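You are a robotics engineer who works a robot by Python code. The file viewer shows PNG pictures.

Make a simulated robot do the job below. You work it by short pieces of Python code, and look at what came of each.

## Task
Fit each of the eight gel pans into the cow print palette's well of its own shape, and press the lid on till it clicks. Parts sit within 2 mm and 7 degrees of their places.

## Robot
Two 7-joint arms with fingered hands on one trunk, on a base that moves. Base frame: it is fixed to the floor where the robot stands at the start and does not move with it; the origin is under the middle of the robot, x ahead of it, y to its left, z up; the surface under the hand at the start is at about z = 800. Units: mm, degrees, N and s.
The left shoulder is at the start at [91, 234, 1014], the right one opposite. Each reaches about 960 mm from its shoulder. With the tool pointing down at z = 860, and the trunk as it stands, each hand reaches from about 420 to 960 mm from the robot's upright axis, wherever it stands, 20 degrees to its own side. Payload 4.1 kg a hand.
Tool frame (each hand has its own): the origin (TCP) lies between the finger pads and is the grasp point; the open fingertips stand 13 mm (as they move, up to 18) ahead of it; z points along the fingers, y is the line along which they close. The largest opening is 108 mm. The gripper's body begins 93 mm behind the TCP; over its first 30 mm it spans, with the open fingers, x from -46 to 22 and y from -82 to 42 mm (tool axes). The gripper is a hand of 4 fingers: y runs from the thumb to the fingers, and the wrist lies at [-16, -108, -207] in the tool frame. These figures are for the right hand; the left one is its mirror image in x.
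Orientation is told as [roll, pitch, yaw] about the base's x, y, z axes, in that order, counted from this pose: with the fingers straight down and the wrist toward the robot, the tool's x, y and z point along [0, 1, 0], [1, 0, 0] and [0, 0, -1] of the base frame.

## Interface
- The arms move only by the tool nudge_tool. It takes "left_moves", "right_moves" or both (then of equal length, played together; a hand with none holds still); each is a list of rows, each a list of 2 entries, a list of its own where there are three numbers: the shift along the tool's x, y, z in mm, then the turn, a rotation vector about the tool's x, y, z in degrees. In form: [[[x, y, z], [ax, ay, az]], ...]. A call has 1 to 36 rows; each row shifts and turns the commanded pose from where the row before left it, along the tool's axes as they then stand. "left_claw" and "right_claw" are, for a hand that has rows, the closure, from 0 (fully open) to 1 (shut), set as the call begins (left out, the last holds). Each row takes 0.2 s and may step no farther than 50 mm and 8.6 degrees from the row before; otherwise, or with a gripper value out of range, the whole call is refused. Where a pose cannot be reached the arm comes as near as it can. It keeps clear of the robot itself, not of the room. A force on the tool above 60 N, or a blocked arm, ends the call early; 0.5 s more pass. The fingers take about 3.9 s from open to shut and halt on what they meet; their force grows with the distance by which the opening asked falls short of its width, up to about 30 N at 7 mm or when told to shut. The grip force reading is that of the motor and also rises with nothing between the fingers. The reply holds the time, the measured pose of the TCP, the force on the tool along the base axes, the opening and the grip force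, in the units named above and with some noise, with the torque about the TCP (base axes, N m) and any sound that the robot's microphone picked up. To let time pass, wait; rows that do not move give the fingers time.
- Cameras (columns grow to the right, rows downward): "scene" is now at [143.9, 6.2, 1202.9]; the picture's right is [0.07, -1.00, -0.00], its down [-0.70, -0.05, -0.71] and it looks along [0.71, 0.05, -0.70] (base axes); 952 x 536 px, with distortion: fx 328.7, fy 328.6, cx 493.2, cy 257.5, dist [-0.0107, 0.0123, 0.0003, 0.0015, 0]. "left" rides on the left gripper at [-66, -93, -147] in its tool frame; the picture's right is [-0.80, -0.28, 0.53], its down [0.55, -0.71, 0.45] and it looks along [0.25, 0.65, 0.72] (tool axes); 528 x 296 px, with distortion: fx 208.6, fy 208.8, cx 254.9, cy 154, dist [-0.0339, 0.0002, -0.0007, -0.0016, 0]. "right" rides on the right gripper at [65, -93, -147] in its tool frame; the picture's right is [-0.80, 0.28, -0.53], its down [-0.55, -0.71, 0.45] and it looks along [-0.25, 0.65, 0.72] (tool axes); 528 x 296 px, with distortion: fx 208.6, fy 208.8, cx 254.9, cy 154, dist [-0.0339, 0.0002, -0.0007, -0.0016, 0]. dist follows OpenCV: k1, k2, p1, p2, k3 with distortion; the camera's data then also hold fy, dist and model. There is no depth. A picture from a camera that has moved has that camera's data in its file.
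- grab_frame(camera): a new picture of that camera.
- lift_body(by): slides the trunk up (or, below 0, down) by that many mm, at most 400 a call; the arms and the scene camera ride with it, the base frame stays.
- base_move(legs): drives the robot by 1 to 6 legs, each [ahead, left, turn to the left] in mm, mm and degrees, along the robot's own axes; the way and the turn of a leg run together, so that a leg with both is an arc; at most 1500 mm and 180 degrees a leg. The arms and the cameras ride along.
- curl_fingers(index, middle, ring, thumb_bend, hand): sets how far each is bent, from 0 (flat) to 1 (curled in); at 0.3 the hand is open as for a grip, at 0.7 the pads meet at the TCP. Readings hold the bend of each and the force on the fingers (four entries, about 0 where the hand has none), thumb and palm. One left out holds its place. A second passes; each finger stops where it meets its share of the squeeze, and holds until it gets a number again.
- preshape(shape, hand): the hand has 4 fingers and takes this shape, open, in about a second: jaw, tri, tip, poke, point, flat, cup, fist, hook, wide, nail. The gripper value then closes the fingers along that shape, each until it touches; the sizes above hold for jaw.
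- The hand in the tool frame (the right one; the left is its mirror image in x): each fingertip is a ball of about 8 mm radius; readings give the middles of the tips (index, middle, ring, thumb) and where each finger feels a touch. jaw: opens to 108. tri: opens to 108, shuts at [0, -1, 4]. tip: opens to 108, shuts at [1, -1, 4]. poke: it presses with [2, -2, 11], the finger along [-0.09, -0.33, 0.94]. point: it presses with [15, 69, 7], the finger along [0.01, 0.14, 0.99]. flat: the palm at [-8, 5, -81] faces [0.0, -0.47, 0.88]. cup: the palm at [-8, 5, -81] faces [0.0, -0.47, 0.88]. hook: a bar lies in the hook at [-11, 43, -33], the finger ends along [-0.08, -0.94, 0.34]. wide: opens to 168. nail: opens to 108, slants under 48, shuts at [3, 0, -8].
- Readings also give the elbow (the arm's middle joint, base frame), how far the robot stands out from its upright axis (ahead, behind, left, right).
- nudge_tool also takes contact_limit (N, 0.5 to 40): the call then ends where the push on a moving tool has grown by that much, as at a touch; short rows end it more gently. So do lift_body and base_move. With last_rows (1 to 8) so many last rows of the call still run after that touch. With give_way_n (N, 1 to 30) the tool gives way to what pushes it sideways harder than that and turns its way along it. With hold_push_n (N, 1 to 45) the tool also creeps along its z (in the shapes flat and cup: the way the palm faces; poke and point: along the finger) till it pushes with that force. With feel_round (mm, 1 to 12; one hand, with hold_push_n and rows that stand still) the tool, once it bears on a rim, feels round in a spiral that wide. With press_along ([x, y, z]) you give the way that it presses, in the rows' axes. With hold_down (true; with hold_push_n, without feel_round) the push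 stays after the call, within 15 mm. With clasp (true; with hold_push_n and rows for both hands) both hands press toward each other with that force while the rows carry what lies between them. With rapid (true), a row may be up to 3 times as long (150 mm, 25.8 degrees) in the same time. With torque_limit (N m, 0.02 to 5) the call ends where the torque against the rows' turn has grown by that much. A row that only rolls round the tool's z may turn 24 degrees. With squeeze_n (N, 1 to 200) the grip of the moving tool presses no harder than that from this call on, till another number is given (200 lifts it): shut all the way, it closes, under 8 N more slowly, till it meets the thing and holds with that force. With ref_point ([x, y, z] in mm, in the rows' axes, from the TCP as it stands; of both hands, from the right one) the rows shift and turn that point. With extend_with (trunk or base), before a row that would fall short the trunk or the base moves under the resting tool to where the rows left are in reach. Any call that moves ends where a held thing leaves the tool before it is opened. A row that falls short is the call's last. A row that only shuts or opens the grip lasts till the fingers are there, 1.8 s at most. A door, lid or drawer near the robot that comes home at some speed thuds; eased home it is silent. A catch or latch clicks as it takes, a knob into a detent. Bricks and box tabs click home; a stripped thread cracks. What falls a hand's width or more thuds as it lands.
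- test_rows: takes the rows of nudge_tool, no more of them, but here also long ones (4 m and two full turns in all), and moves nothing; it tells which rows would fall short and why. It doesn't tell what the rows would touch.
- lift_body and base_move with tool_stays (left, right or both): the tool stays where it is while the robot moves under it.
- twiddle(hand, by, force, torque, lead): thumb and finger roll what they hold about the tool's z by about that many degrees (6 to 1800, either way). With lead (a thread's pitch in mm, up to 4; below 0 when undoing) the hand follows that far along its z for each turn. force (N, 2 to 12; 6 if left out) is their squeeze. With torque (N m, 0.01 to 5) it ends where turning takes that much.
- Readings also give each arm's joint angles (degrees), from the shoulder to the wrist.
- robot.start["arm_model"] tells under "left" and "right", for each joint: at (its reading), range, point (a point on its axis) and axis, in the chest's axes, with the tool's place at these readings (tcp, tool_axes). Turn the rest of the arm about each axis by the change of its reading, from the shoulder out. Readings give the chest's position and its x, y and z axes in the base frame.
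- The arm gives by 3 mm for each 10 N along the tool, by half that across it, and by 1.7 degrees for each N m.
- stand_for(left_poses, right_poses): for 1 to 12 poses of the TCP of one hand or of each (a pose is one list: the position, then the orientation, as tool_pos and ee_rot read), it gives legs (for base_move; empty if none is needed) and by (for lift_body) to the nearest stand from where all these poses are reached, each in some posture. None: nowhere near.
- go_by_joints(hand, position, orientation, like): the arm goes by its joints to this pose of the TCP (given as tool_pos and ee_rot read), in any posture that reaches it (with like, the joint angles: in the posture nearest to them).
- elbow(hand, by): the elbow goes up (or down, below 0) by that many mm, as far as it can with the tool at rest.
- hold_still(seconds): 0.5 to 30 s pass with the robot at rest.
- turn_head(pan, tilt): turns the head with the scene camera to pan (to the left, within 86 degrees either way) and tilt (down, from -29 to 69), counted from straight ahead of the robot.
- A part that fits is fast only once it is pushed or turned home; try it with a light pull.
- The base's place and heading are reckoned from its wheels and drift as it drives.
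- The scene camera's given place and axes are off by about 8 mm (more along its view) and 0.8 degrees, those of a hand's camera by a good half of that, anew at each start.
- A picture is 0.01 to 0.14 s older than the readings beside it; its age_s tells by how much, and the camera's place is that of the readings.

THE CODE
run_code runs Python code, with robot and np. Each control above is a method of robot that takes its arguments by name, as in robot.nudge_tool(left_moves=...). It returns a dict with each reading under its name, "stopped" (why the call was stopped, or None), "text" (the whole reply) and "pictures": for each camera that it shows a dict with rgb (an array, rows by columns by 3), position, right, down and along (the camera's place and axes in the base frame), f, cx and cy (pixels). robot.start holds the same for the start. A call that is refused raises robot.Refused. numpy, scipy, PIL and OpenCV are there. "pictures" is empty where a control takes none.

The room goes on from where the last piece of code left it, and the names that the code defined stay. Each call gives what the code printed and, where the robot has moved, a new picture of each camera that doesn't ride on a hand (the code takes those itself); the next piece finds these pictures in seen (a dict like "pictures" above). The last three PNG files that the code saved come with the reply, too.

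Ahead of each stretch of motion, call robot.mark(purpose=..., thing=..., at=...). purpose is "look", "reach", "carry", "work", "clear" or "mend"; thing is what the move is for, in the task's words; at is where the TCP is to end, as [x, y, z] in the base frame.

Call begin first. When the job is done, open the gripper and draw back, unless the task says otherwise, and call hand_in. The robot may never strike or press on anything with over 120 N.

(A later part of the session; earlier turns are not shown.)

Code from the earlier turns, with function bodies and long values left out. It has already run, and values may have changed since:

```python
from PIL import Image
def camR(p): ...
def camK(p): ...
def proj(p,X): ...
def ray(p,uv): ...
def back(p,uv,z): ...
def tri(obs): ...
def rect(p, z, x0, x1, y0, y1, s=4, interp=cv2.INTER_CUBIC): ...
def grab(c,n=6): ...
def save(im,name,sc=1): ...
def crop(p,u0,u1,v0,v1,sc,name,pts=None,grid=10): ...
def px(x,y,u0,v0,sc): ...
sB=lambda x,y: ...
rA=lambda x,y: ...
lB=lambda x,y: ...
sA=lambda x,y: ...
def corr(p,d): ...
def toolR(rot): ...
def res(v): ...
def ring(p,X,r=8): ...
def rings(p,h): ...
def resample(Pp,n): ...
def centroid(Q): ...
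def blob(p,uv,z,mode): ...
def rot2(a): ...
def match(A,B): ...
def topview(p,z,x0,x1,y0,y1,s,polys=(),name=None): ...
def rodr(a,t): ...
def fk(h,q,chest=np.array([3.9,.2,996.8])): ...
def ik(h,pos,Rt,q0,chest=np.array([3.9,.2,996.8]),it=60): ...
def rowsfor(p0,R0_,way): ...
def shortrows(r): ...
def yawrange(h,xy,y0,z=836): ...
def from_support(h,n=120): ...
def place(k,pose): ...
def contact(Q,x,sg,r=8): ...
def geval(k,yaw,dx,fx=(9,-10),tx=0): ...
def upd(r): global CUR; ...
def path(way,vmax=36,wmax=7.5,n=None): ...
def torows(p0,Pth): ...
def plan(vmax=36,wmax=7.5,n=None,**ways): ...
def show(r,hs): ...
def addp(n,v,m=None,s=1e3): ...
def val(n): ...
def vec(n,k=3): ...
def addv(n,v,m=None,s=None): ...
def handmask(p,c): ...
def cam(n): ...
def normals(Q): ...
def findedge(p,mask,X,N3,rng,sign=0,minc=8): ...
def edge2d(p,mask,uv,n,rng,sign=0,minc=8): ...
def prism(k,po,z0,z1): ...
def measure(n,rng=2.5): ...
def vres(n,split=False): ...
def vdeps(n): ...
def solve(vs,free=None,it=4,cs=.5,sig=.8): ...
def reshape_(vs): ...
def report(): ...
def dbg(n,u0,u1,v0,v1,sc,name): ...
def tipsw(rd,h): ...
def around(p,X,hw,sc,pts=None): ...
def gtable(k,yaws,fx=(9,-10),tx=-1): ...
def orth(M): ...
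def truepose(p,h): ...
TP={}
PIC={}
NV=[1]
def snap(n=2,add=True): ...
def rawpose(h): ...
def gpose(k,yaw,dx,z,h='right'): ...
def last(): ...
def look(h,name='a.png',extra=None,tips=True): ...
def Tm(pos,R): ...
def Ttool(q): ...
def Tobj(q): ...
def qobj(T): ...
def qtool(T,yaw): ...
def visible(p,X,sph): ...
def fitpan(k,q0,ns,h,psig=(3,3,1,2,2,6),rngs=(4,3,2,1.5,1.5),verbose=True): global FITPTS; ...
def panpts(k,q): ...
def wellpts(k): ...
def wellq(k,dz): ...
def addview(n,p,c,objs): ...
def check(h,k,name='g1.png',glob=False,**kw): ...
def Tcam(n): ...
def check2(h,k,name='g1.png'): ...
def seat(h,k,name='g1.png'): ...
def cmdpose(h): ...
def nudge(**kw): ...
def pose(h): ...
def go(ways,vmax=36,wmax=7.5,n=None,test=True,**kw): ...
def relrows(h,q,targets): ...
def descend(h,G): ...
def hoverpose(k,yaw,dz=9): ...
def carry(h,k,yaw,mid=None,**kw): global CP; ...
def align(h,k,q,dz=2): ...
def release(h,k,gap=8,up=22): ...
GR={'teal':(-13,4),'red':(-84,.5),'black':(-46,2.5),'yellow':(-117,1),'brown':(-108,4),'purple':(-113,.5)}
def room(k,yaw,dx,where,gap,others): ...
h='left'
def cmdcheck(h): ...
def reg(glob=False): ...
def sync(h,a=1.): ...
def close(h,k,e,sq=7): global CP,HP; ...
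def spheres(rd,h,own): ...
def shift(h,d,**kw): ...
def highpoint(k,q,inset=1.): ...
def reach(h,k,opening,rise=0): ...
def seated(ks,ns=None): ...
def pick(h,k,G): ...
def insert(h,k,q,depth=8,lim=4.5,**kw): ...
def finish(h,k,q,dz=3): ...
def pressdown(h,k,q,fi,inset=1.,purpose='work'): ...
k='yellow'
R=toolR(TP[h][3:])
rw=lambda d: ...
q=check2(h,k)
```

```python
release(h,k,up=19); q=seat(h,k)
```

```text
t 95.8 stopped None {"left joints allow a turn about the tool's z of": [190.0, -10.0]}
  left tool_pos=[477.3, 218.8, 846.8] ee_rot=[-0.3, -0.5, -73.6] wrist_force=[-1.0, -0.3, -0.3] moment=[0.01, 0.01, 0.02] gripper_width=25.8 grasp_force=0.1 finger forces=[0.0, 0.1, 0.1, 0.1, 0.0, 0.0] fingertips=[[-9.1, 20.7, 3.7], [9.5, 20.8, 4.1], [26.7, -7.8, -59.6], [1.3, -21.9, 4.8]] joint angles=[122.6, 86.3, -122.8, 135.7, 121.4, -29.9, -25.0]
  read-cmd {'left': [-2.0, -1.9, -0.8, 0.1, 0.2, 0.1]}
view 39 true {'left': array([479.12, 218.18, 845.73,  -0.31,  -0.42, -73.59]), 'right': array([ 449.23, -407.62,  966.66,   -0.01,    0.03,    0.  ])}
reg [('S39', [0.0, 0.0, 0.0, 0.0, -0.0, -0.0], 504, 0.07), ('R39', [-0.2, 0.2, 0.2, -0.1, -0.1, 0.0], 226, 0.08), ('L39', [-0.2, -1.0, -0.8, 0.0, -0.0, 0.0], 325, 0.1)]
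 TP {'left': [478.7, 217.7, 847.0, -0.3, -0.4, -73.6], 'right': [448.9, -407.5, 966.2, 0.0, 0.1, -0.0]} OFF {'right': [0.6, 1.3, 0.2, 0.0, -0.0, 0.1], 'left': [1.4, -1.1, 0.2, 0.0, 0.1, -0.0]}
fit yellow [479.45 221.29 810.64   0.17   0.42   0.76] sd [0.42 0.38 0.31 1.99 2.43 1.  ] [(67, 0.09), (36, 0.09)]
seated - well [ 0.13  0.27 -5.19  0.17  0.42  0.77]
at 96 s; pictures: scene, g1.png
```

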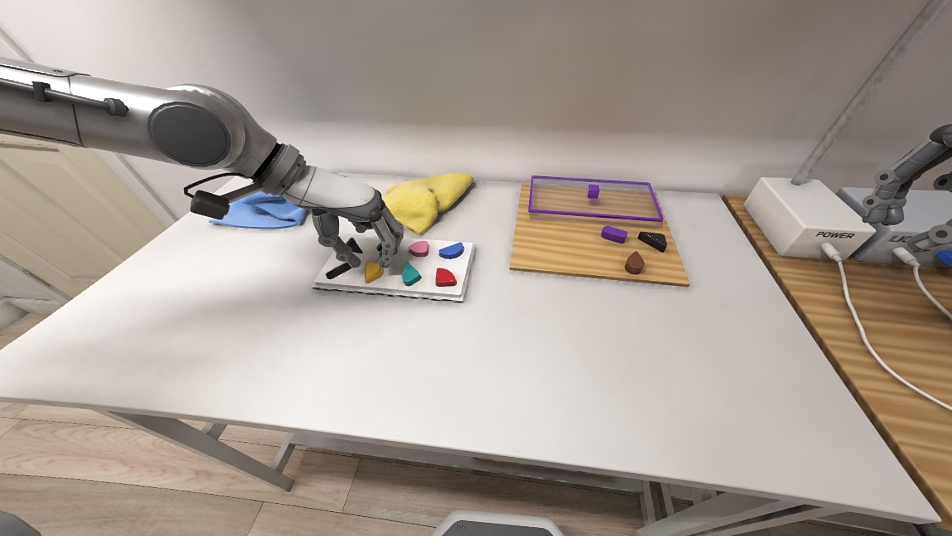

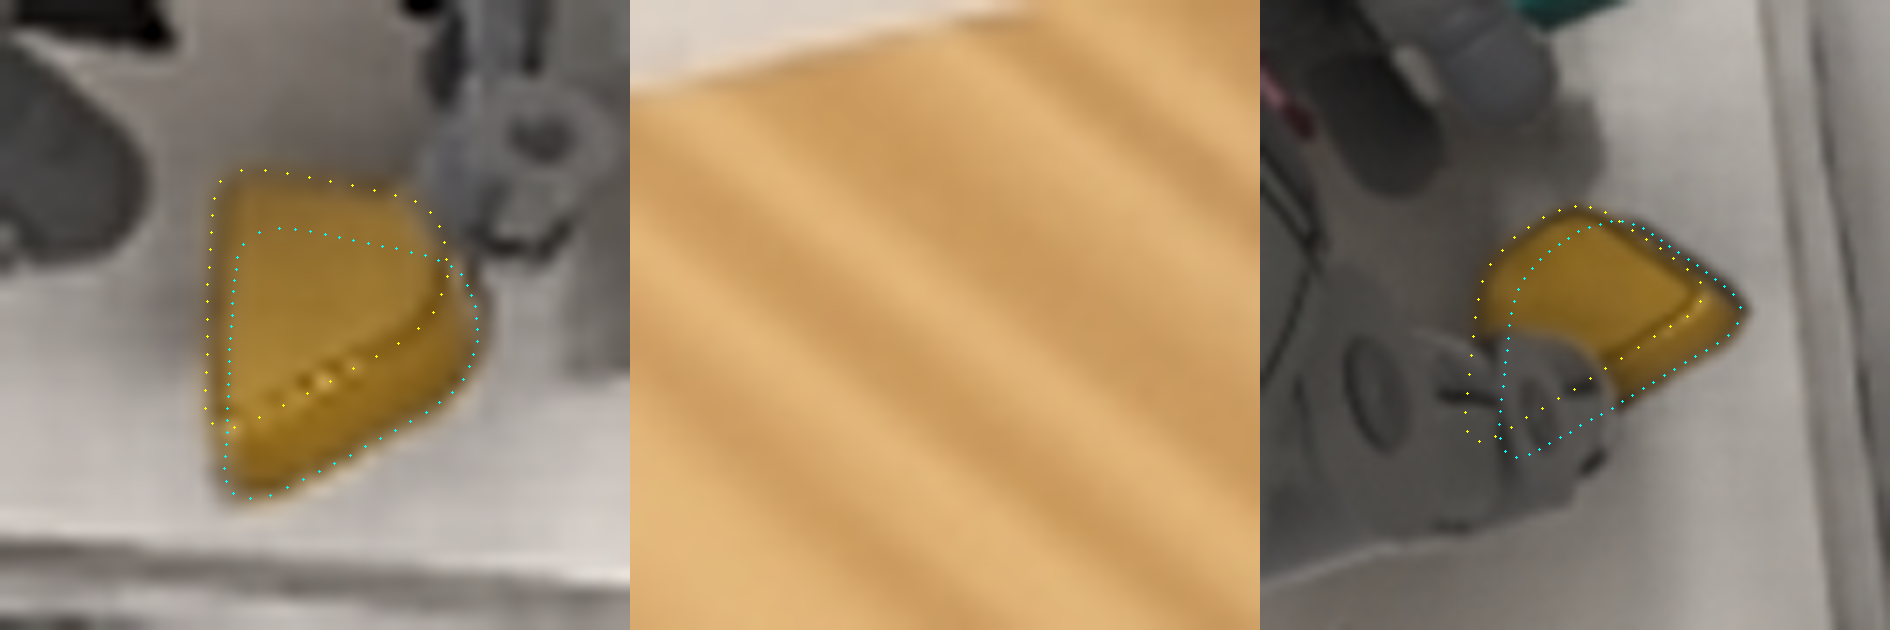

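```python
def cancarry(h,k,g):
    hp_=np.linalg.inv(Ttool(g))@Tobj(np.r_[vec('P'+k)[:2],val('zb'),0,0,vec('P'+k)[2]])
    dy=(vec('W'+k)[2]-vec('P'+k)[2]+270)%360-270; w=qtool(Tobj(wellq(k,0))@np.linalg.inv(hp_),g[5]+dy); up=np.array([0,0,1,0,0,0.])
    Pl=[g]+list(np.linspace(g+40*up,w+40*up,26))+[w,w-[0,0,4,0,0,5]]
    t=robot.test_rows(**{h+'_moves':torows(pose(h),Pl)})['text'].split('\n')[0]; print(w.round(),t); return 'fall short' not in t
k='brown'; GR[k]=(-108,4); G=reach(h,k,37); seated(['yellow'])
if cancarry(h,k,G): q=pick(h,k,G)
```

```text
t 99.0 stopped None {"left joints allow a turn about the tool's z of": [90.0, -40.0]}
  left tool_pos=[520.5, -188.4, 849.2] ee_rot=[0.2, 0.0, -107.9] wrist_force=[-0.2, -0.2, 0.2] moment=[-0.01, 0.0, 0.01] gripper_width=38.0 grasp_force=0.1 finger forces=[0.0, 0.1, 0.1, 0.1, 0.1, 0.0] fingertips=[[-8.8, 25.7, 4.1], [8.7, 25.2, 4.3], [26.7, -7.8, -59.6], [2.3, -27.3, 3.2]] joint angles=[110.6, 26.1, -90.5, 94.2, 132.2, -40.9, -34.1]
  read-cmd {'left': [0.8, 0.5, -3.8, 0.2, 0.1, 0.1]}
view 40 true {'left': array([ 521.26, -189.44,  848.75,    0.11,    0.11, -107.81]), 'right': array([ 449.19, -407.87,  966.58,   -0.  ,    0.02,    0.02])}
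reg [('S40', [0.0, 0.1, -0.0, 0.0, -0.0, 0.0], 485, 0.06), ('R40', [-0.6, 0.1, 0.5, -0.0, -0.0, 0.0], 109, 0.13), ('L40', [-0.3, 0.3, -0.1, -0.0, 0.0, -0.1], 84, 0.09)]
 TP {'left': [521.7, -189.2, 848.7, 0.1, 0.1, -107.8], 'right': [449.2, -407.6, 965.8, 0.0, 0.1, 0.0]} OFF {'right': [0.9, 1.4, -0.1, 0.0, -0.0, 0.1], 'left': [1.2, -0.8, -0.5, -0.1, 0.1, 0.1]}
seated yellow [ 0.1  -0.16 -4.98 -0.6   3.16  1.2 ] {'S40': 75, 'R40': 0, 'L40': 0}
[ 542.  221.  832.    0.    0. -225.] every row is in reach
t 100.6 stopped None {"left joints allow a turn about the tool's z of": [90.0, -30.0]}
  left tool_pos=[518.9, -187.9, 829.8] ee_rot=[0.1, 0.0, -108.3] wrist_force=[-0.2, -0.7, 0.1] moment=[0.01, 0.02, 0.02] gripper_width=38.0 grasp_force=0.0 finger forces=[0.1, 0.0, 0.0, 0.1, 0.1, 0.0] fingertips=[[-8.8, 25.7, 4.1], [8.7, 25.2, 4.3], [26.7, -7.8, -59.6], [2.3, -27.3, 3.2]] joint angles=[109.8, 25.2, -92.2, 94.4, 132.0, -39.1, -35.3]
  read-cmd {'left': [-0.8, 1.3, 2.5, -0.0, 0.1, -0.2]}
view 41 true {'left': array([ 517.96, -190.36,  829.76,    0.  ,    0.03, -108.32]), 'right': array([ 449.02, -409.19,  965.36,    0.11,    0.07,   -0.17])}
reg [('S41', [0.0, 0.0, -0.1, 0.0, 0.0, 0.0], 458, 0.07), ('R41', [-0.8, -0.2, -0.3, 0.0, -0.1, 0.0], 103, 0.08), ('L41', [-0.2, 1.4, -0.5, -0.0, -0.1, 0.2], 59, 0.34)]
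 TP {'left': [519.4, -189.6, 829.8, 0.2, 0.0, -108.4], 'right': [448.8, -408.2, 965.2, 0.2, 0.1, -0.1]} OFF {'right': [0.5, 1.2, -0.5, 0.2, -0.0, -0.0], 'left': [0.5, -1.7, -0.0, 0.1, 0.0, -0.1]}
grasp err [ 1.53 -0.37 -2.96 -0.18 -0.03  0.39]
t 102.7 stopped None {'left_mean force': [0.06, -0.13, 0.05], 'left_touch': [[-5.1, 10.6, 4.2], [6.9, 12.2, 4.0], None, [0.9, -14.7, 3.2]], 'right_mean force': [0.19, -0.16, 0.18], "left joints allow a turn about the tool's z of": [90.0, -30.0]}
  left tool_pos=[520.3, -188.0, 826.5] ee_rot=[0.1, 0.0, -108.3] wrist_force=[0.3, -0.3, 0.3] moment=[0.01, 0.01, 0.01] gripper_width=21.0 grasp_force=7.7 finger forces=[3.4, 3.4, 0.1, 0.1, 6.5, 0.0] fingertips=[[-8.4, 14.6, 3.9], [8.7, 18.0, 3.8], [27.8, -6.0, -69.3], [1.2, -20.1, 3.4]] joint angles=[109.5, 25.0, -92.3, 94.3, 131.8, -39.0, -35.4]
  read-cmd {'left': [-0.8, 1.7, 1.9, -0.0, 0.1, -0.2]}
view 42 true {'left': array([ 521.91, -188.74,  826.22,    0.03,    0.07, -108.23]), 'right': array([ 449.04, -409.18,  965.36,    0.11,    0.07,   -0.17])}
reg [('S42', [-0.0, 0.0, 0.0, 0.0, -0.0, 0.0], 389, 0.07), ('R42', [-0.7, -0.2, -0.5, 0.0, -0.1, 0.0], 86, 0.07), ('L42', [0.2, -2.0, 0.5, 0.1, -0.0, 0.1], 36, 0.13)]
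 TP {'left': [520.1, -190.4, 826.8, 0.1, -0.0, -108.4], 'right': [448.7, -408.1, 965.3, 0.2, 0.1, -0.1]} OFF {'right': [0.4, 1.3, -0.4, 0.2, -0.0, -0.0], 'left': [-0.2, -2.4, 0.3, -0.0, -0.0, -0.1]}
fit brown [ 525.16 -190.15  811.7    -0.38   -0.9   120.93] sd [0.14 0.22 0.2  1.05 0.82 1.15] [(89, 0.26), (31, 0.16), (60, 0.11)]
moved by [ 0.32  1.79  1.1  -0.38 -0.9   4.21]
at 103 s; pictures: scene, g1.png
```

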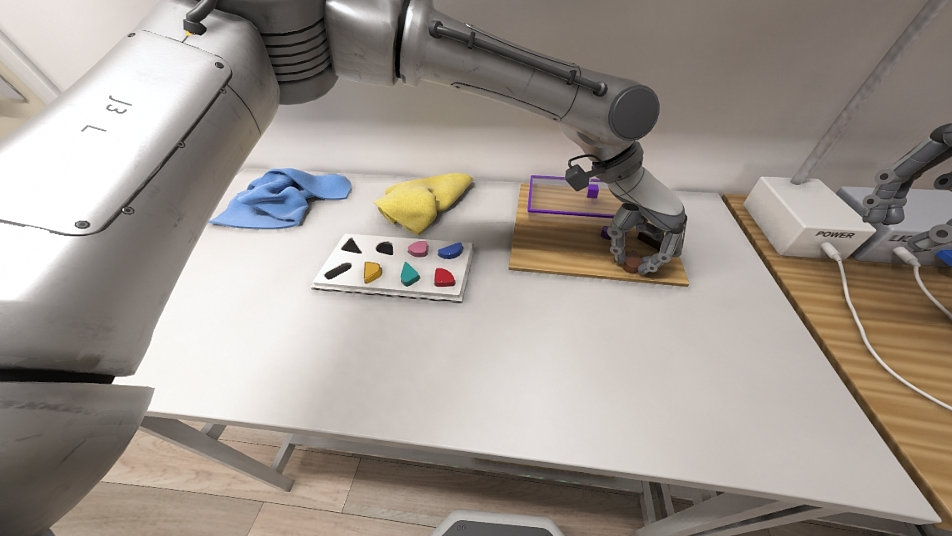

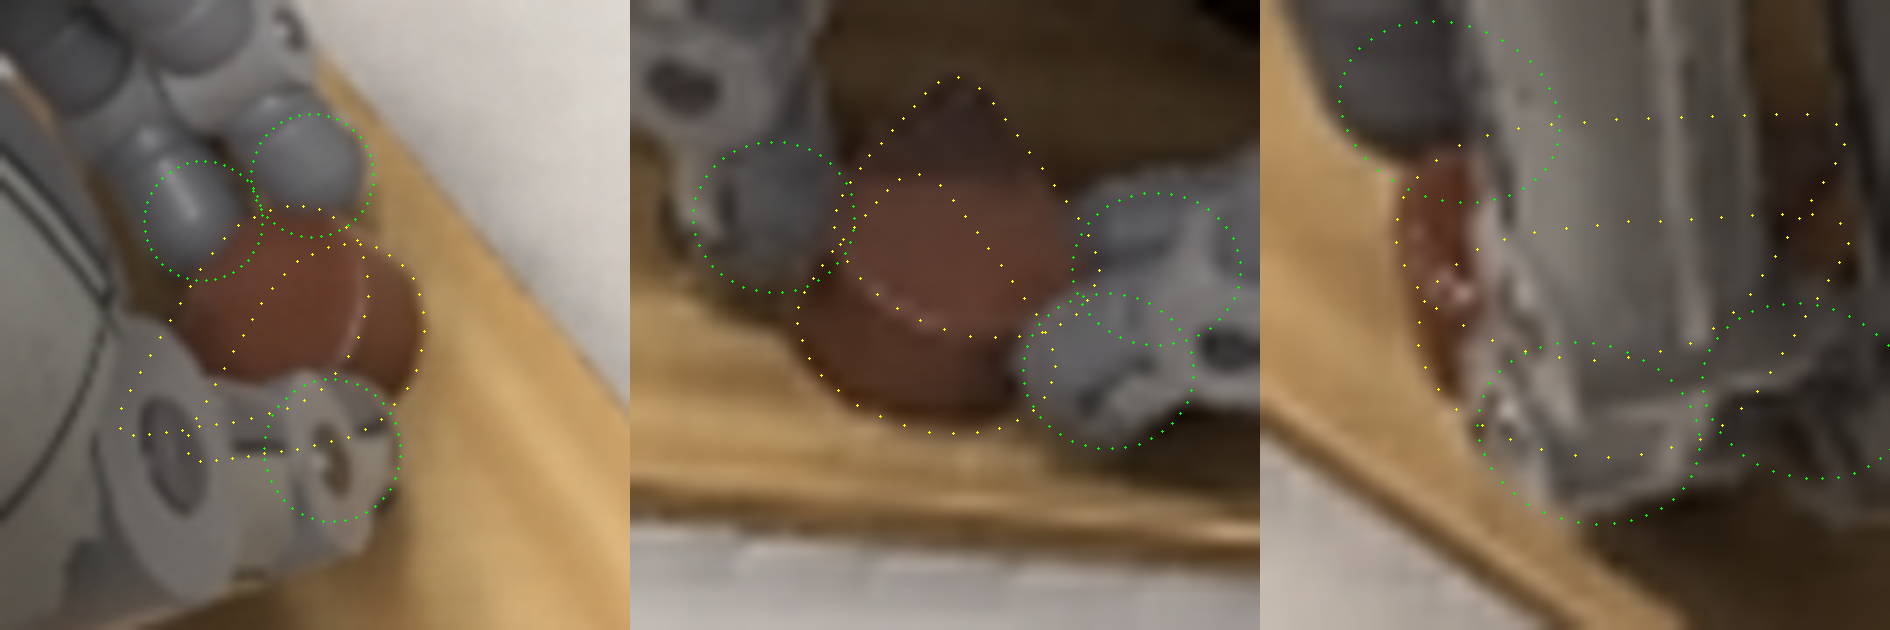

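```python
q=carry(h,k,-228); seated(['yellow'])
save(PIC['left']['rgb'],'c.png',3)
```

```text
hover [ 540.5  223.2  840.    -0.9    0.  -229.9]
t 107.2 stopped None {'left_touch': [[-5.5, 11.0, 4.3], [6.0, 11.8, 4.3], None, [0.4, -14.1, 3.4]], "left joints allow a turn about the tool's z of": [20.0, -170.0]}
  left tool_pos=[540.8, 223.9, 841.6] ee_rot=[-1.1, 0.0, 130.5] wrist_force=[1.1, -0.9, 0.4] moment=[0.02, -0.02, -0.01] gripper_width=20.0 grasp_force=6.5 finger forces=[2.7, 3.6, 0.0, 0.0, 6.5, 0.0] fingertips=[[-9.5, 15.9, 4.4], [8.7, 18.0, 3.8], [27.1, -3.8, -70.4], [1.2, -20.1, 3.4]] joint angles=[103.4, 53.7, -94.3, 110.4, 119.8, -107.7, -156.3]
  read-cmd {'left': [0.5, -1.7, 1.6, -0.1, -0.0, 0.3]}
view 43 true {'left': array([ 539.32,  224.2 ,  841.8 ,   -1.09,    0.04, -229.51]), 'right': array([ 449.03, -409.42,  965.33,    0.14,    0.07,   -0.17])}
reg [('S43', [0.0, 0.0, 0.1, 0.0, -0.0, -0.0], 468, 0.06), ('R43', [-0.4, -0.4, -0.4, 0.0, -0.1, -0.0], 163, 0.08), ('L43', [0.7, -0.4, -0.6, -0.0, -0.0, -0.1], 101, 0.24)]
 TP {'left': [540.2, 224.5, 842.1, -1.1, 0.0, -229.4], 'right': [449.0, -408.5, 965.5, 0.2, 0.1, -0.1]} OFF {'right': [1.1, 1.7, -0.6, 0.2, 0.1, -0.0], 'left': [-0.6, 0.6, 0.5, -0.0, 0.0, 0.1]}
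fit brown [537.53 220.64 825.78  -0.3   -0.64  -5.18] sd [0.2  0.19 0.18 1.21 1.33 1.07] [(89, 0.11), (59, 0.19)]
pan - well [-0.62  1.75  9.96 -0.3  -0.64 -4.61]
pred [-0.09  1.38 11.06  0.17 -0.15  0.45]
seated yellow [ 0.1  -0.16 -4.83 -0.25  2.48  0.94] {'S43': 75, 'R43': 0, 'L43': 13}
at 107 s; pictures: scene, g1.png, c.png
```

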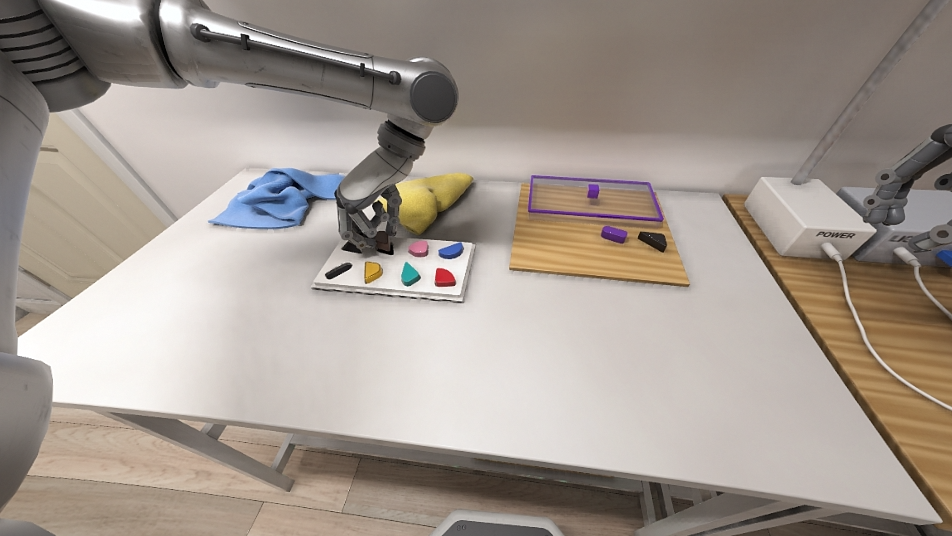

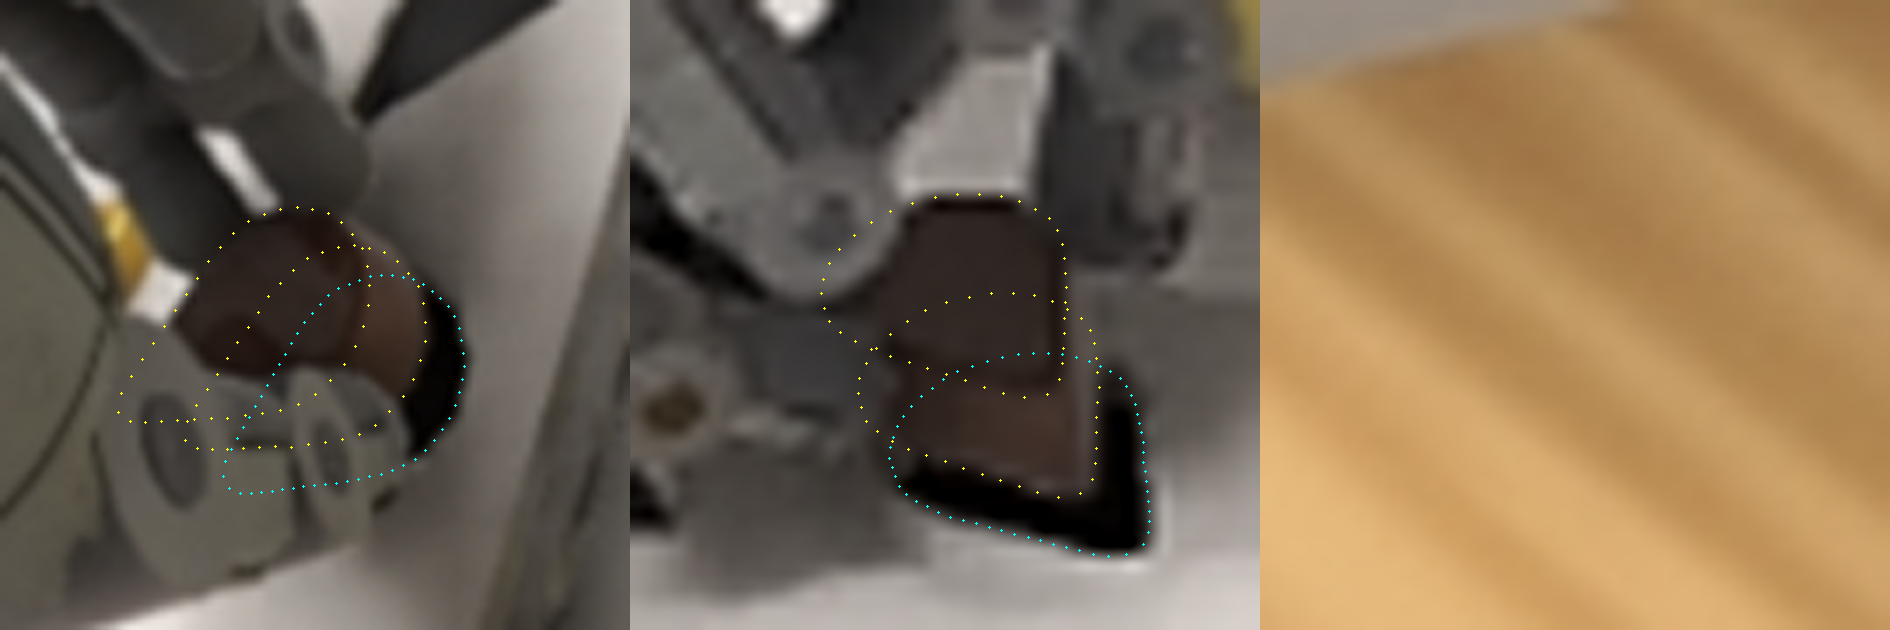

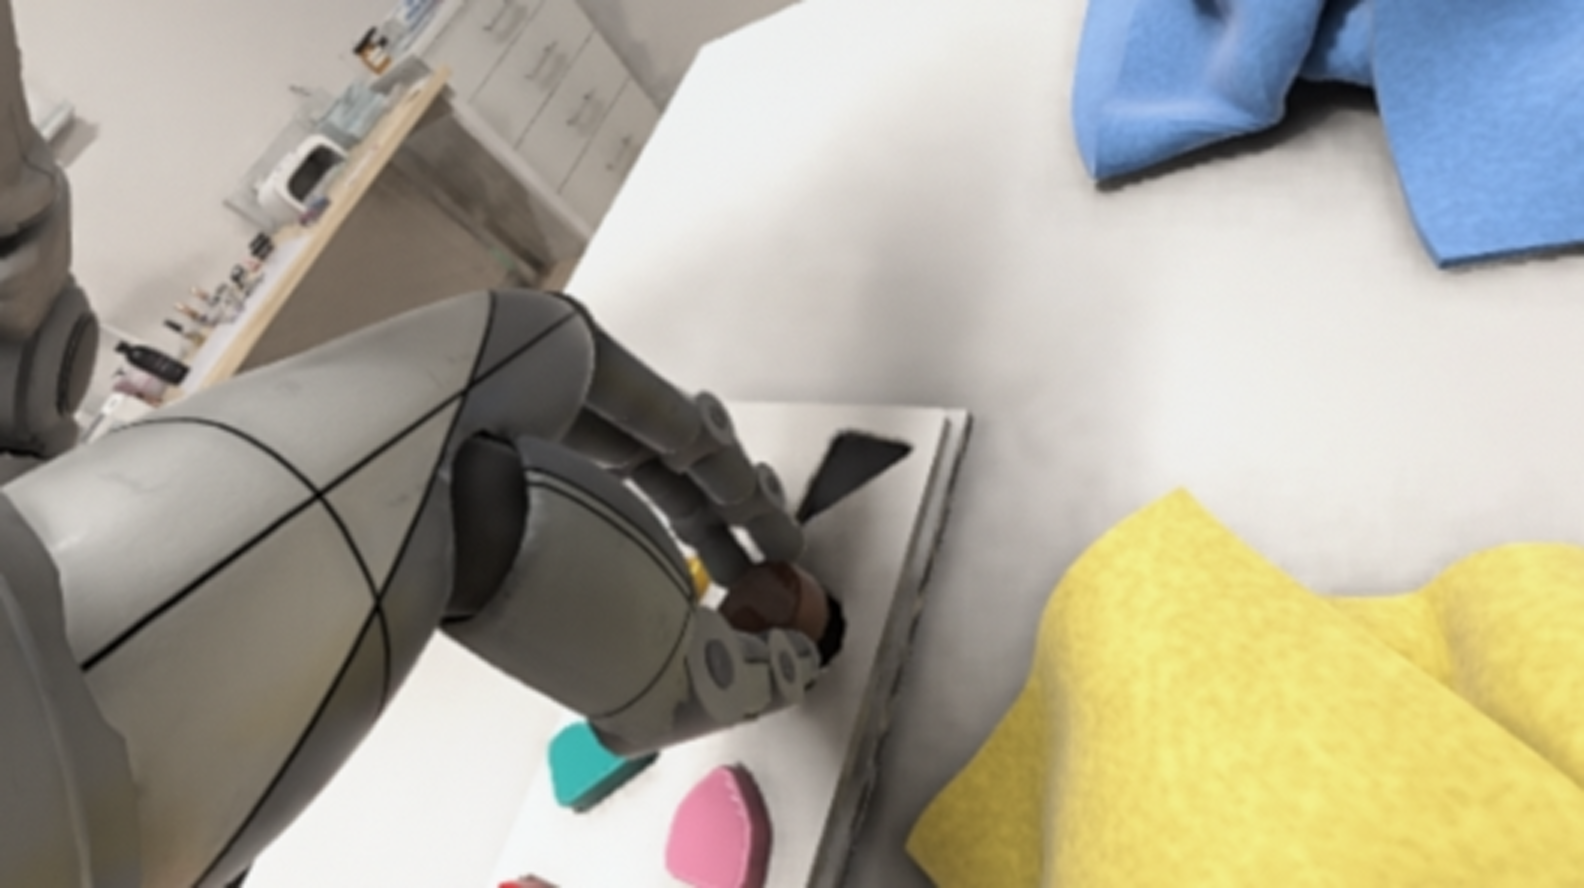

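```python
def check3(h,k):
    q=check2(h,k); q2=fitpan(k,q,last(),h,psig=(1,1,1,.3,.3,.5),rngs=(1.5,1.2,1.2)); print('direct',(q2-wellq(k,0)).round(2)); return q,q2
sync(h,.85); align(h,k,q,4); q,q2=check3(h,k)
```

```text
t 108.1 stopped None {'left_touch': [[-6.5, 10.6, 5.2], [7.7, 12.7, 4.4], None, [0.5, -13.7, 2.2]], "left joints allow a turn about the tool's z of": [30.0, -160.0]}
  left tool_pos=[541.8, 223.5, 834.5] ee_rot=[-1.3, -0.4, 134.9] wrist_force=[0.1, -0.3, 0.0] moment=[-0.01, 0.02, -0.03] gripper_width=20.0 grasp_force=7.0 finger forces=[2.7, 3.6, 0.0, 0.0, 6.5, 0.1] fingertips=[[-9.5, 15.9, 4.4], [8.7, 18.0, 3.8], [27.1, -3.8, -70.4], [1.2, -20.1, 3.4]] joint angles=[102.7, 53.0, -94.5, 108.7, 121.3, -107.2, -153.0]
  read-cmd {'left': [0.6, 1.2, -1.1, -0.4, -0.0, -0.2]}
view 44 true {'left': array([ 540.12,  223.35,  834.62,   -1.46,   -0.28, -225.  ]), 'right': array([ 449.04, -408.99,  965.47,    0.11,    0.07,   -0.16])}
reg [('S44', [0.0, 0.1, -0.0, 0.0, -0.0, -0.0], 456, 0.06), ('R44', [-0.3, -0.2, -0.6, 0.0, -0.1, -0.0], 166, 0.07), ('L44', [-0.4, -0.6, -1.1, 0.0, -0.1, -0.2], 134, 0.16)]
 TP {'left': [540.3, 223.4, 836.1, -1.5, -0.4, -224.8], 'right': [448.7, -408.2, 965.7, 0.2, 0.1, -0.1]} OFF {'right': [0.9, 1.6, -0.6, 0.3, 0.1, 0.0], 'left': [-1.5, -0.1, 1.6, -0.2, 0.0, 0.3]}
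pan - well [-0.26  0.56  3.88  0.28 -0.65 -0.04]
fit brown [537.9  219.55 819.74   0.28  -0.64  -0.63] sd [0.16 0.13 0.22 0.29 0.3  0.46] [(68, 0.11), (54, 0.16)]
direct [-0.24  0.67  3.92  0.28 -0.64 -0.06]
at 108 s; pictures: scene, g1.png
```

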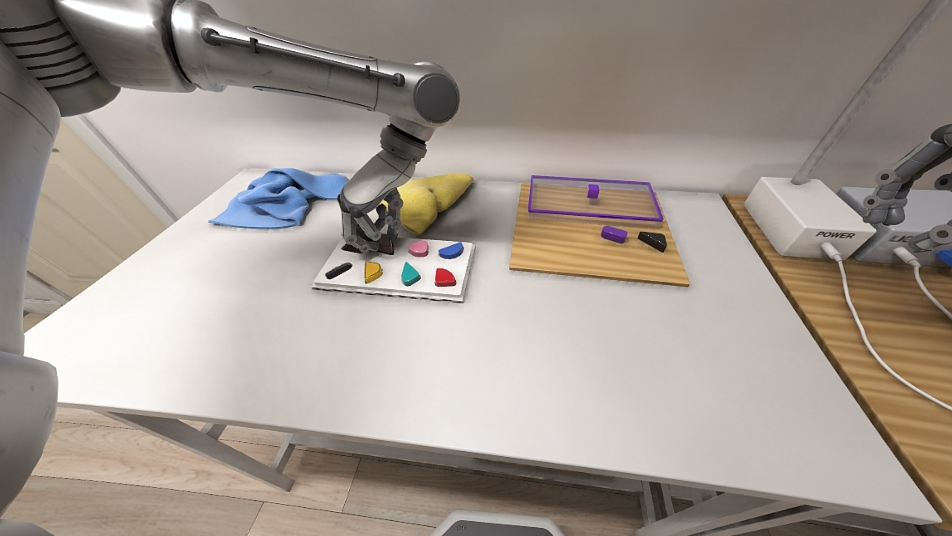

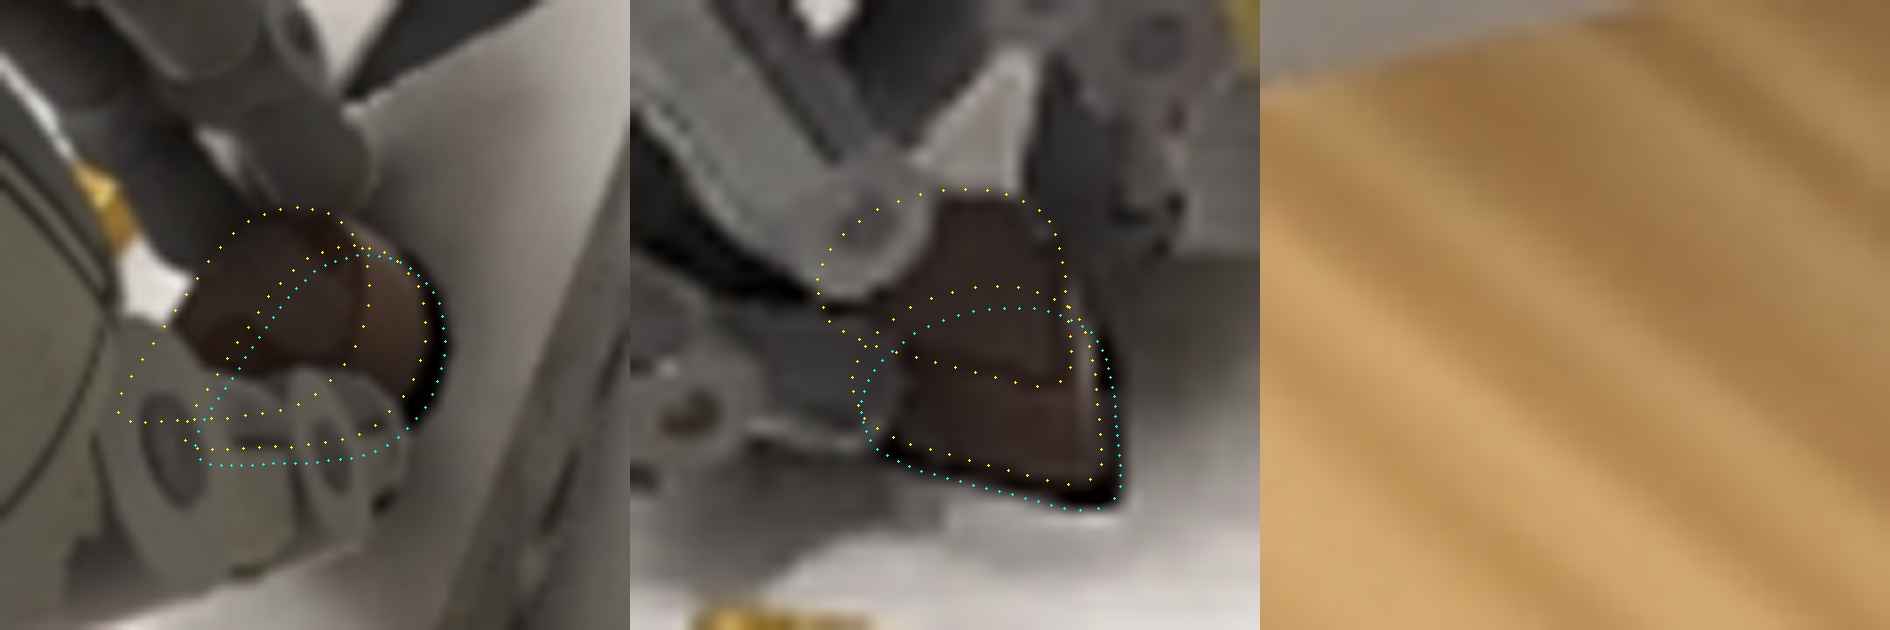

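```python
insert(h,k,q); q=check2(h,k)
```

```text
t 110.4 stopped stopped in row 9 (left hand): the force on the tool changed by as much as was asked; the commanded pose now lies on the row's line, as far along as the tool got {'left_touch': [[-6.2, 10.4, 3.9], [6.6, 11.6, 4.3], None, [-0.6, -14.1, 2.8]], "left joints allow a turn about the tool's z of": [30.0, -160.0], 'stopped in row 9 (left hand)': "the force on the tool changed by as much as was asked; the commanded pose now lies on the row's line, as far along as the tool got"}
  left tool_pos=[541.6, 222.4, 830.5] ee_rot=[-1.3, -0.4, 134.8] wrist_force=[0.1, 0.3, -0.2] moment=[-0.01, -0.01, -0.02] gripper_width=19.6 grasp_force=7.1 finger forces=[4.2, 4.0, 0.1, 0.0, 6.9, 0.0] fingertips=[[-8.3, 14.8, 3.7], [8.7, 18.0, 3.8], [27.1, -3.8, -70.4], [1.2, -20.1, 3.4]] joint angles=[102.2, 52.7, -94.5, 108.6, 120.8, -107.0, -153.0]
  read-cmd {'left': [0.2, 0.7, 0.0, -0.4, -0.0, -0.3]}
view 45 true {'left': array([ 540.23,  222.36,  829.04,   -1.42,   -0.33, -225.14]), 'right': array([ 449.01, -409.19,  965.45,    0.11,    0.07,   -0.17])}
reg [('S45', [0.1, 0.0, 0.1, 0.0, -0.0, 0.0], 455, 0.07), ('R45', [-0.5, -0.3, -0.4, 0.0, -0.1, -0.0], 163, 0.06), ('L45', [0.3, -0.5, -1.1, 0.0, -0.1, -0.2], 133, 0.18)]
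 TP {'left': [541.0, 222.6, 830.0, -1.5, -0.4, -225.0], 'right': [448.8, -408.3, 965.5, 0.2, 0.1, -0.1]} OFF {'right': [1.0, 1.6, -0.8, 0.3, 0.1, -0.0], 'left': [-0.6, 0.2, -0.5, -0.2, -0.0, 0.2]}
pan - well [ 0.46 -0.24 -2.19  0.3  -0.62 -0.2 ]
at 110 s; pictures: scene, g1.png
```

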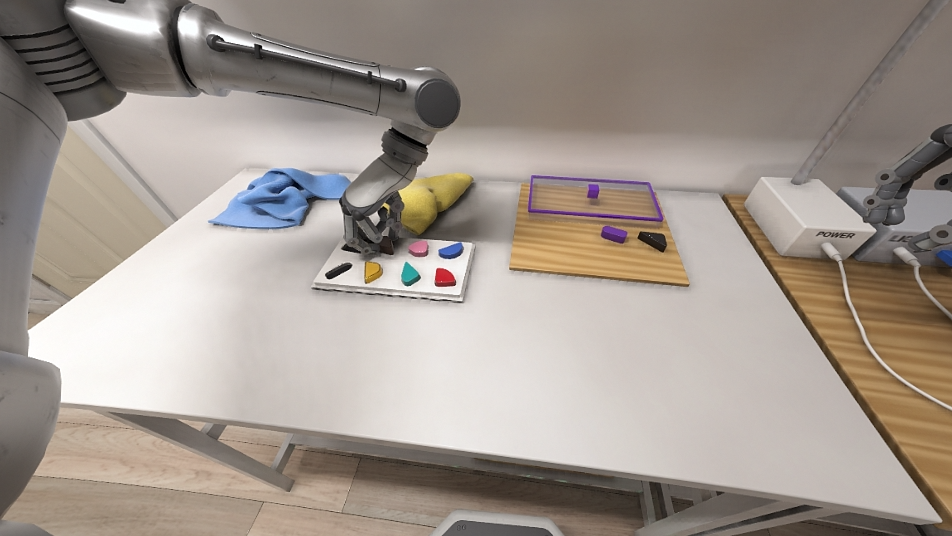

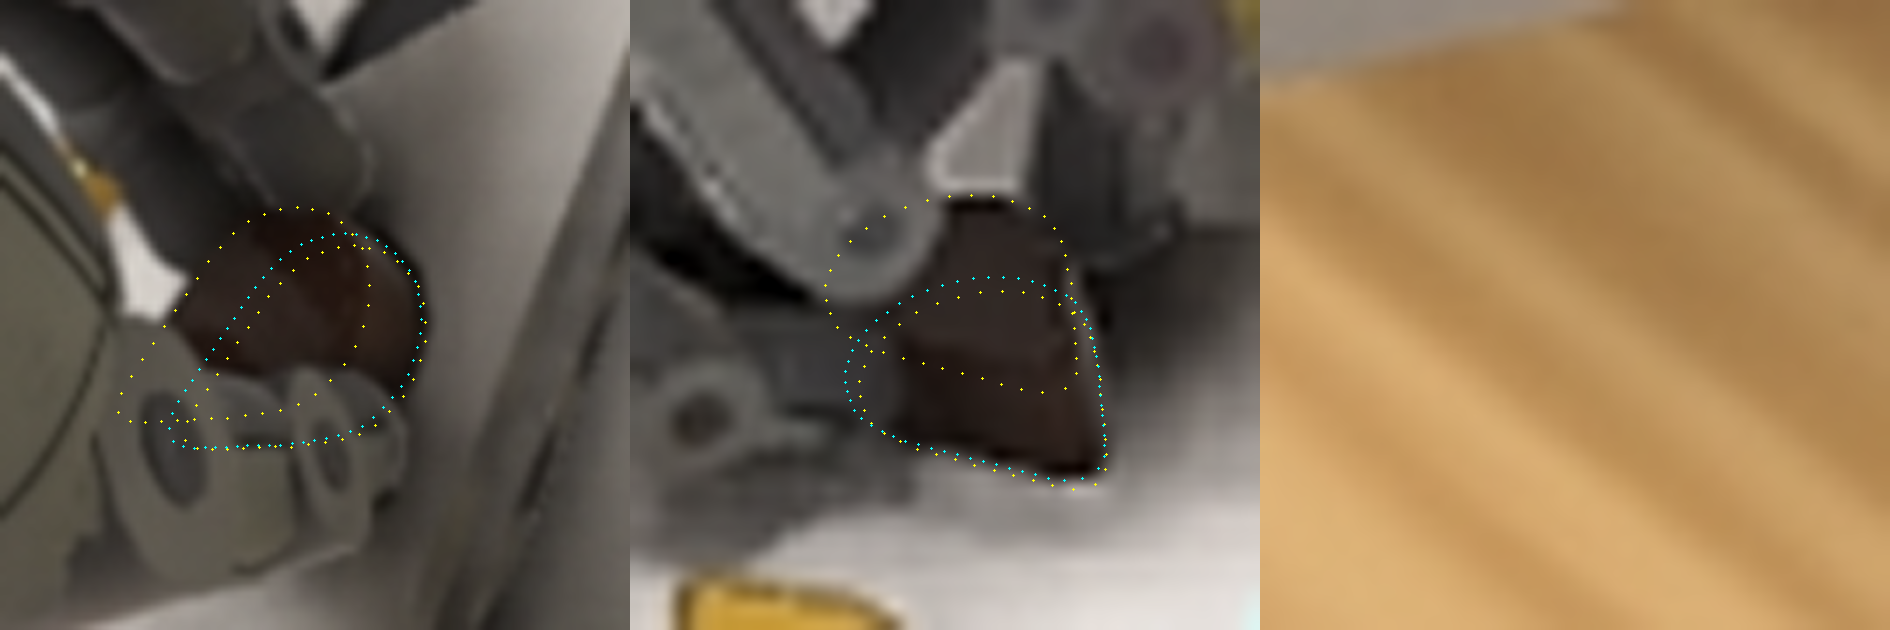

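```python
q2=fitpan(k,q,last(),h,psig=(1,1,1,5,5,3),rngs=(2,1.5,1.2)); print((q2-wellq(k,0)).round(2))
def bright(ns,X,name,gain=2.6,hw=(32,15),extra=None):
    rows=[]
    for i in ns:
        ims=[]
        for c,w,sc in[('L',32,8),('S',16,16)]:
            p=dict(cam(c+str(i))); p['rgb']=255*(np.clip(p['rgb']*gain/255,0,1))**.8
            ims.append(around(p,X,w,sc,[(proj(p,wellpts(k)),(0,255,255))]))
        rows.append(np.vstack(ims))
    Image.fromarray(np.hstack(rows)).save(name)
bright([43,44,45],wellq(k,8)[:3],'a.png')
```

```text
fit brown [538.09 219.11 814.18   1.22  -2.2   -1.82] sd [0.29 0.56 0.3  2.29 3.28 2.46] [(36, 0.13), (21, 0.06)]
[-0.05  0.22 -1.64  1.22 -2.2  -1.25]
at 110 s; pictures: a.png
```

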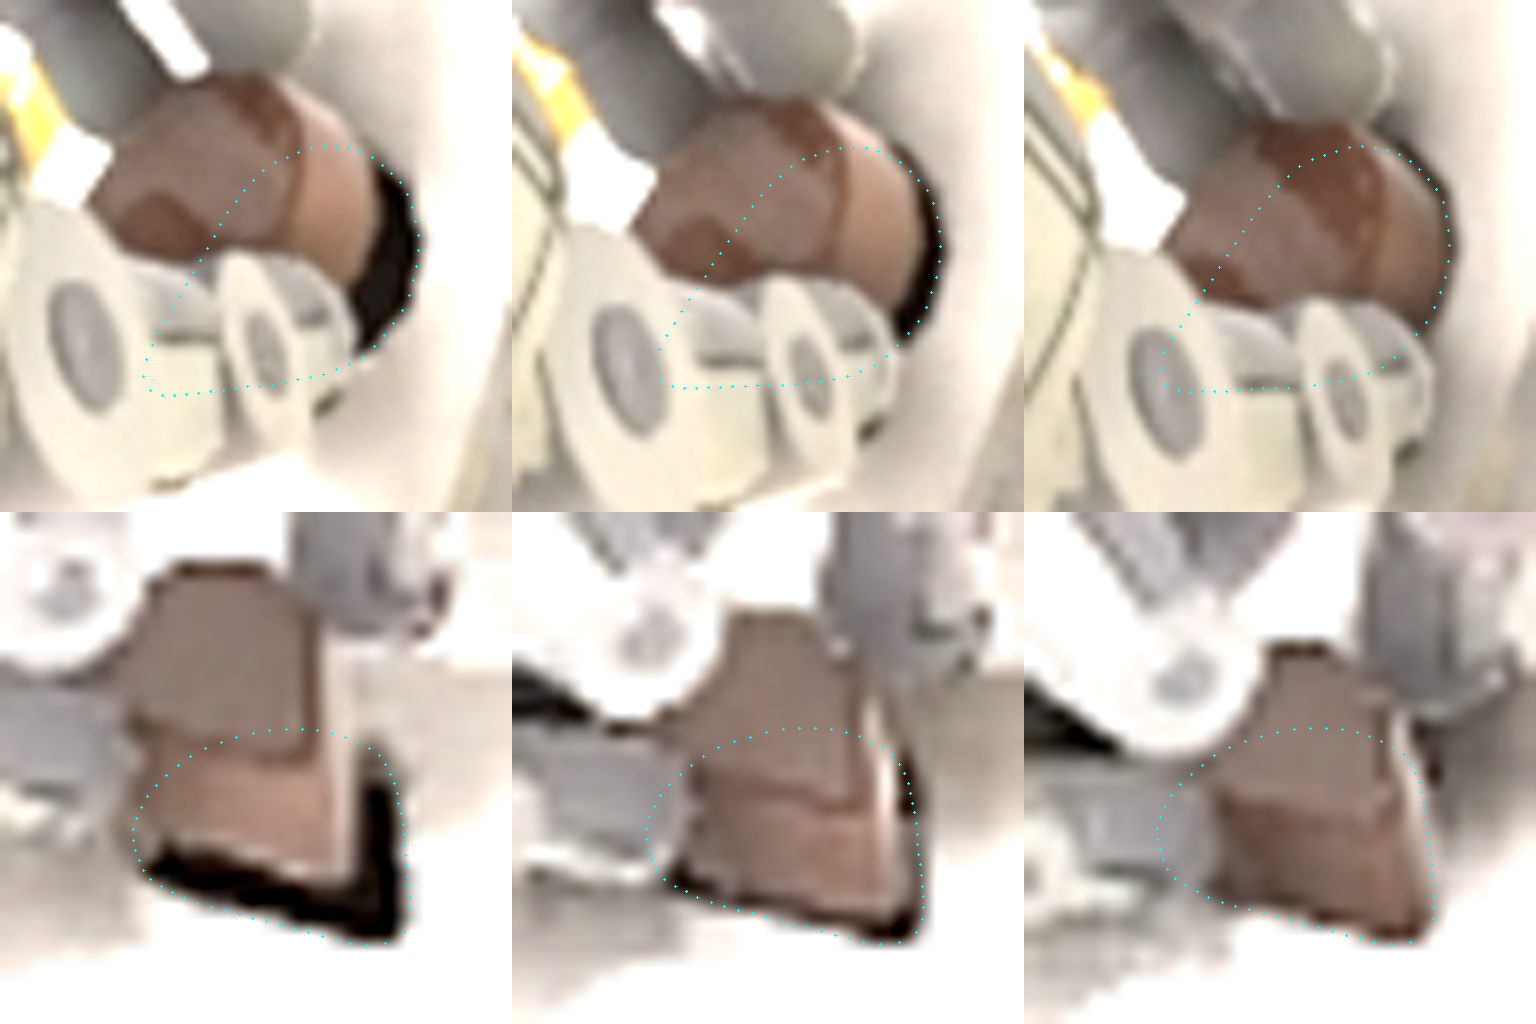

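```python
R=toolR(TP[h][3:])
nudge(left_moves=[[list(map(float,R.T@[-.4,.4,0])),[0,0,2.]],rw([0,0,-1.2]),rw([0,0,-1.2])],contact_limit=4)
release(h,k,up=19); q=seat(h,k); bright([NV[0]],wellq(k,8)[:3],'a.png')
```

```text
t 111.8 stopped stopped in row 3 (left hand): the force on the tool changed by as much as was asked; the commanded pose now lies on the row's line, as far along as the tool got {'left_touch': [[-6.1, 11.4, 4.2], [8.0, 12.0, 4.3], None, [-0.2, -14.4, 2.0]], "left joints allow a turn about the tool's z of": [30.0, -160.0], 'stopped in row 3 (left hand)': "the force on the tool changed by as much as was asked; the commanded pose now lies on the row's line, as far along as the tool got"}
  left tool_pos=[541.3, 222.3, 830.7] ee_rot=[-1.4, -0.5, 133.2] wrist_force=[1.1, 0.2, 0.9] moment=[0.01, -0.01, -0.05] gripper_width=21.0 grasp_force=6.3 finger forces=[3.8, 3.0, 0.0, 0.1, 6.8, 0.1] fingertips=[[-8.3, 14.8, 3.7], [9.6, 16.7, 3.9], [27.1, -3.8, -70.4], [1.2, -20.1, 3.4]] joint angles=[102.0, 52.7, -94.3, 109.1, 120.1, -107.3, -153.8]
  read-cmd {'left': [0.3, 0.2, 0.0, -0.5, -0.1, 0.1]}
t 114.4 stopped None {"left joints allow a turn about the tool's z of": [20.0, -170.0]}
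  left tool_pos=[542.2, 222.8, 847.6] ee_rot=[-1.4, -0.4, 133.2] wrist_force=[-0.5, -0.4, 0.1] moment=[-0.03, -0.01, 0.02] gripper_width=31.7 grasp_force=0.0 finger forces=[0.1, 0.0, 0.0, 0.0, 0.0, 0.1] fingertips=[[-8.6, 22.9, 3.3], [9.9, 23.7, 4.4], [26.6, -8.2, -60.0], [0.5, -24.0, 3.5]] joint angles=[103.3, 53.3, -93.3, 108.7, 121.5, -108.9, -154.0]
  read-cmd {'left': [1.1, 0.6, -2.1, -0.5, 0.0, 0.1]}
view 46 true {'left': array([ 540.81,  222.74,  847.78,   -1.29,   -0.38, -226.65]), 'right': array([ 448.93, -409.19,  965.46,    0.11,    0.07,   -0.18])}
reg [('S46', [0.1, 0.0, 0.0, 0.0, -0.0, 0.0], 470, 0.07), ('R46', [-0.3, -0.2, -0.6, 0.0, -0.1, -0.0], 166, 0.07), ('L46', [0.6, 1.1, -0.4, -0.1, -0.0, -0.2], 137, 0.19)]
 TP {'left': [541.7, 221.6, 847.1, -1.4, -0.4, -226.5], 'right': [448.6, -408.4, 965.7, 0.2, 0.1, -0.1]} OFF {'right': [0.9, 1.6, -0.6, 0.3, 0.1, -0.0], 'left': [-0.5, -1.2, -0.5, 0.0, 0.0, 0.3]}
fit brown [538.14 218.6  811.55  -4.29   3.6   -1.09] sd [0.26 0.44 0.43 1.92 2.98 1.73] [(46, 0.16), (48, 0.05)]
seated - well [-0.01 -0.28 -4.27 -4.29  3.6  -0.52]
at 114 s; pictures: scene, g1.png, a.png
```

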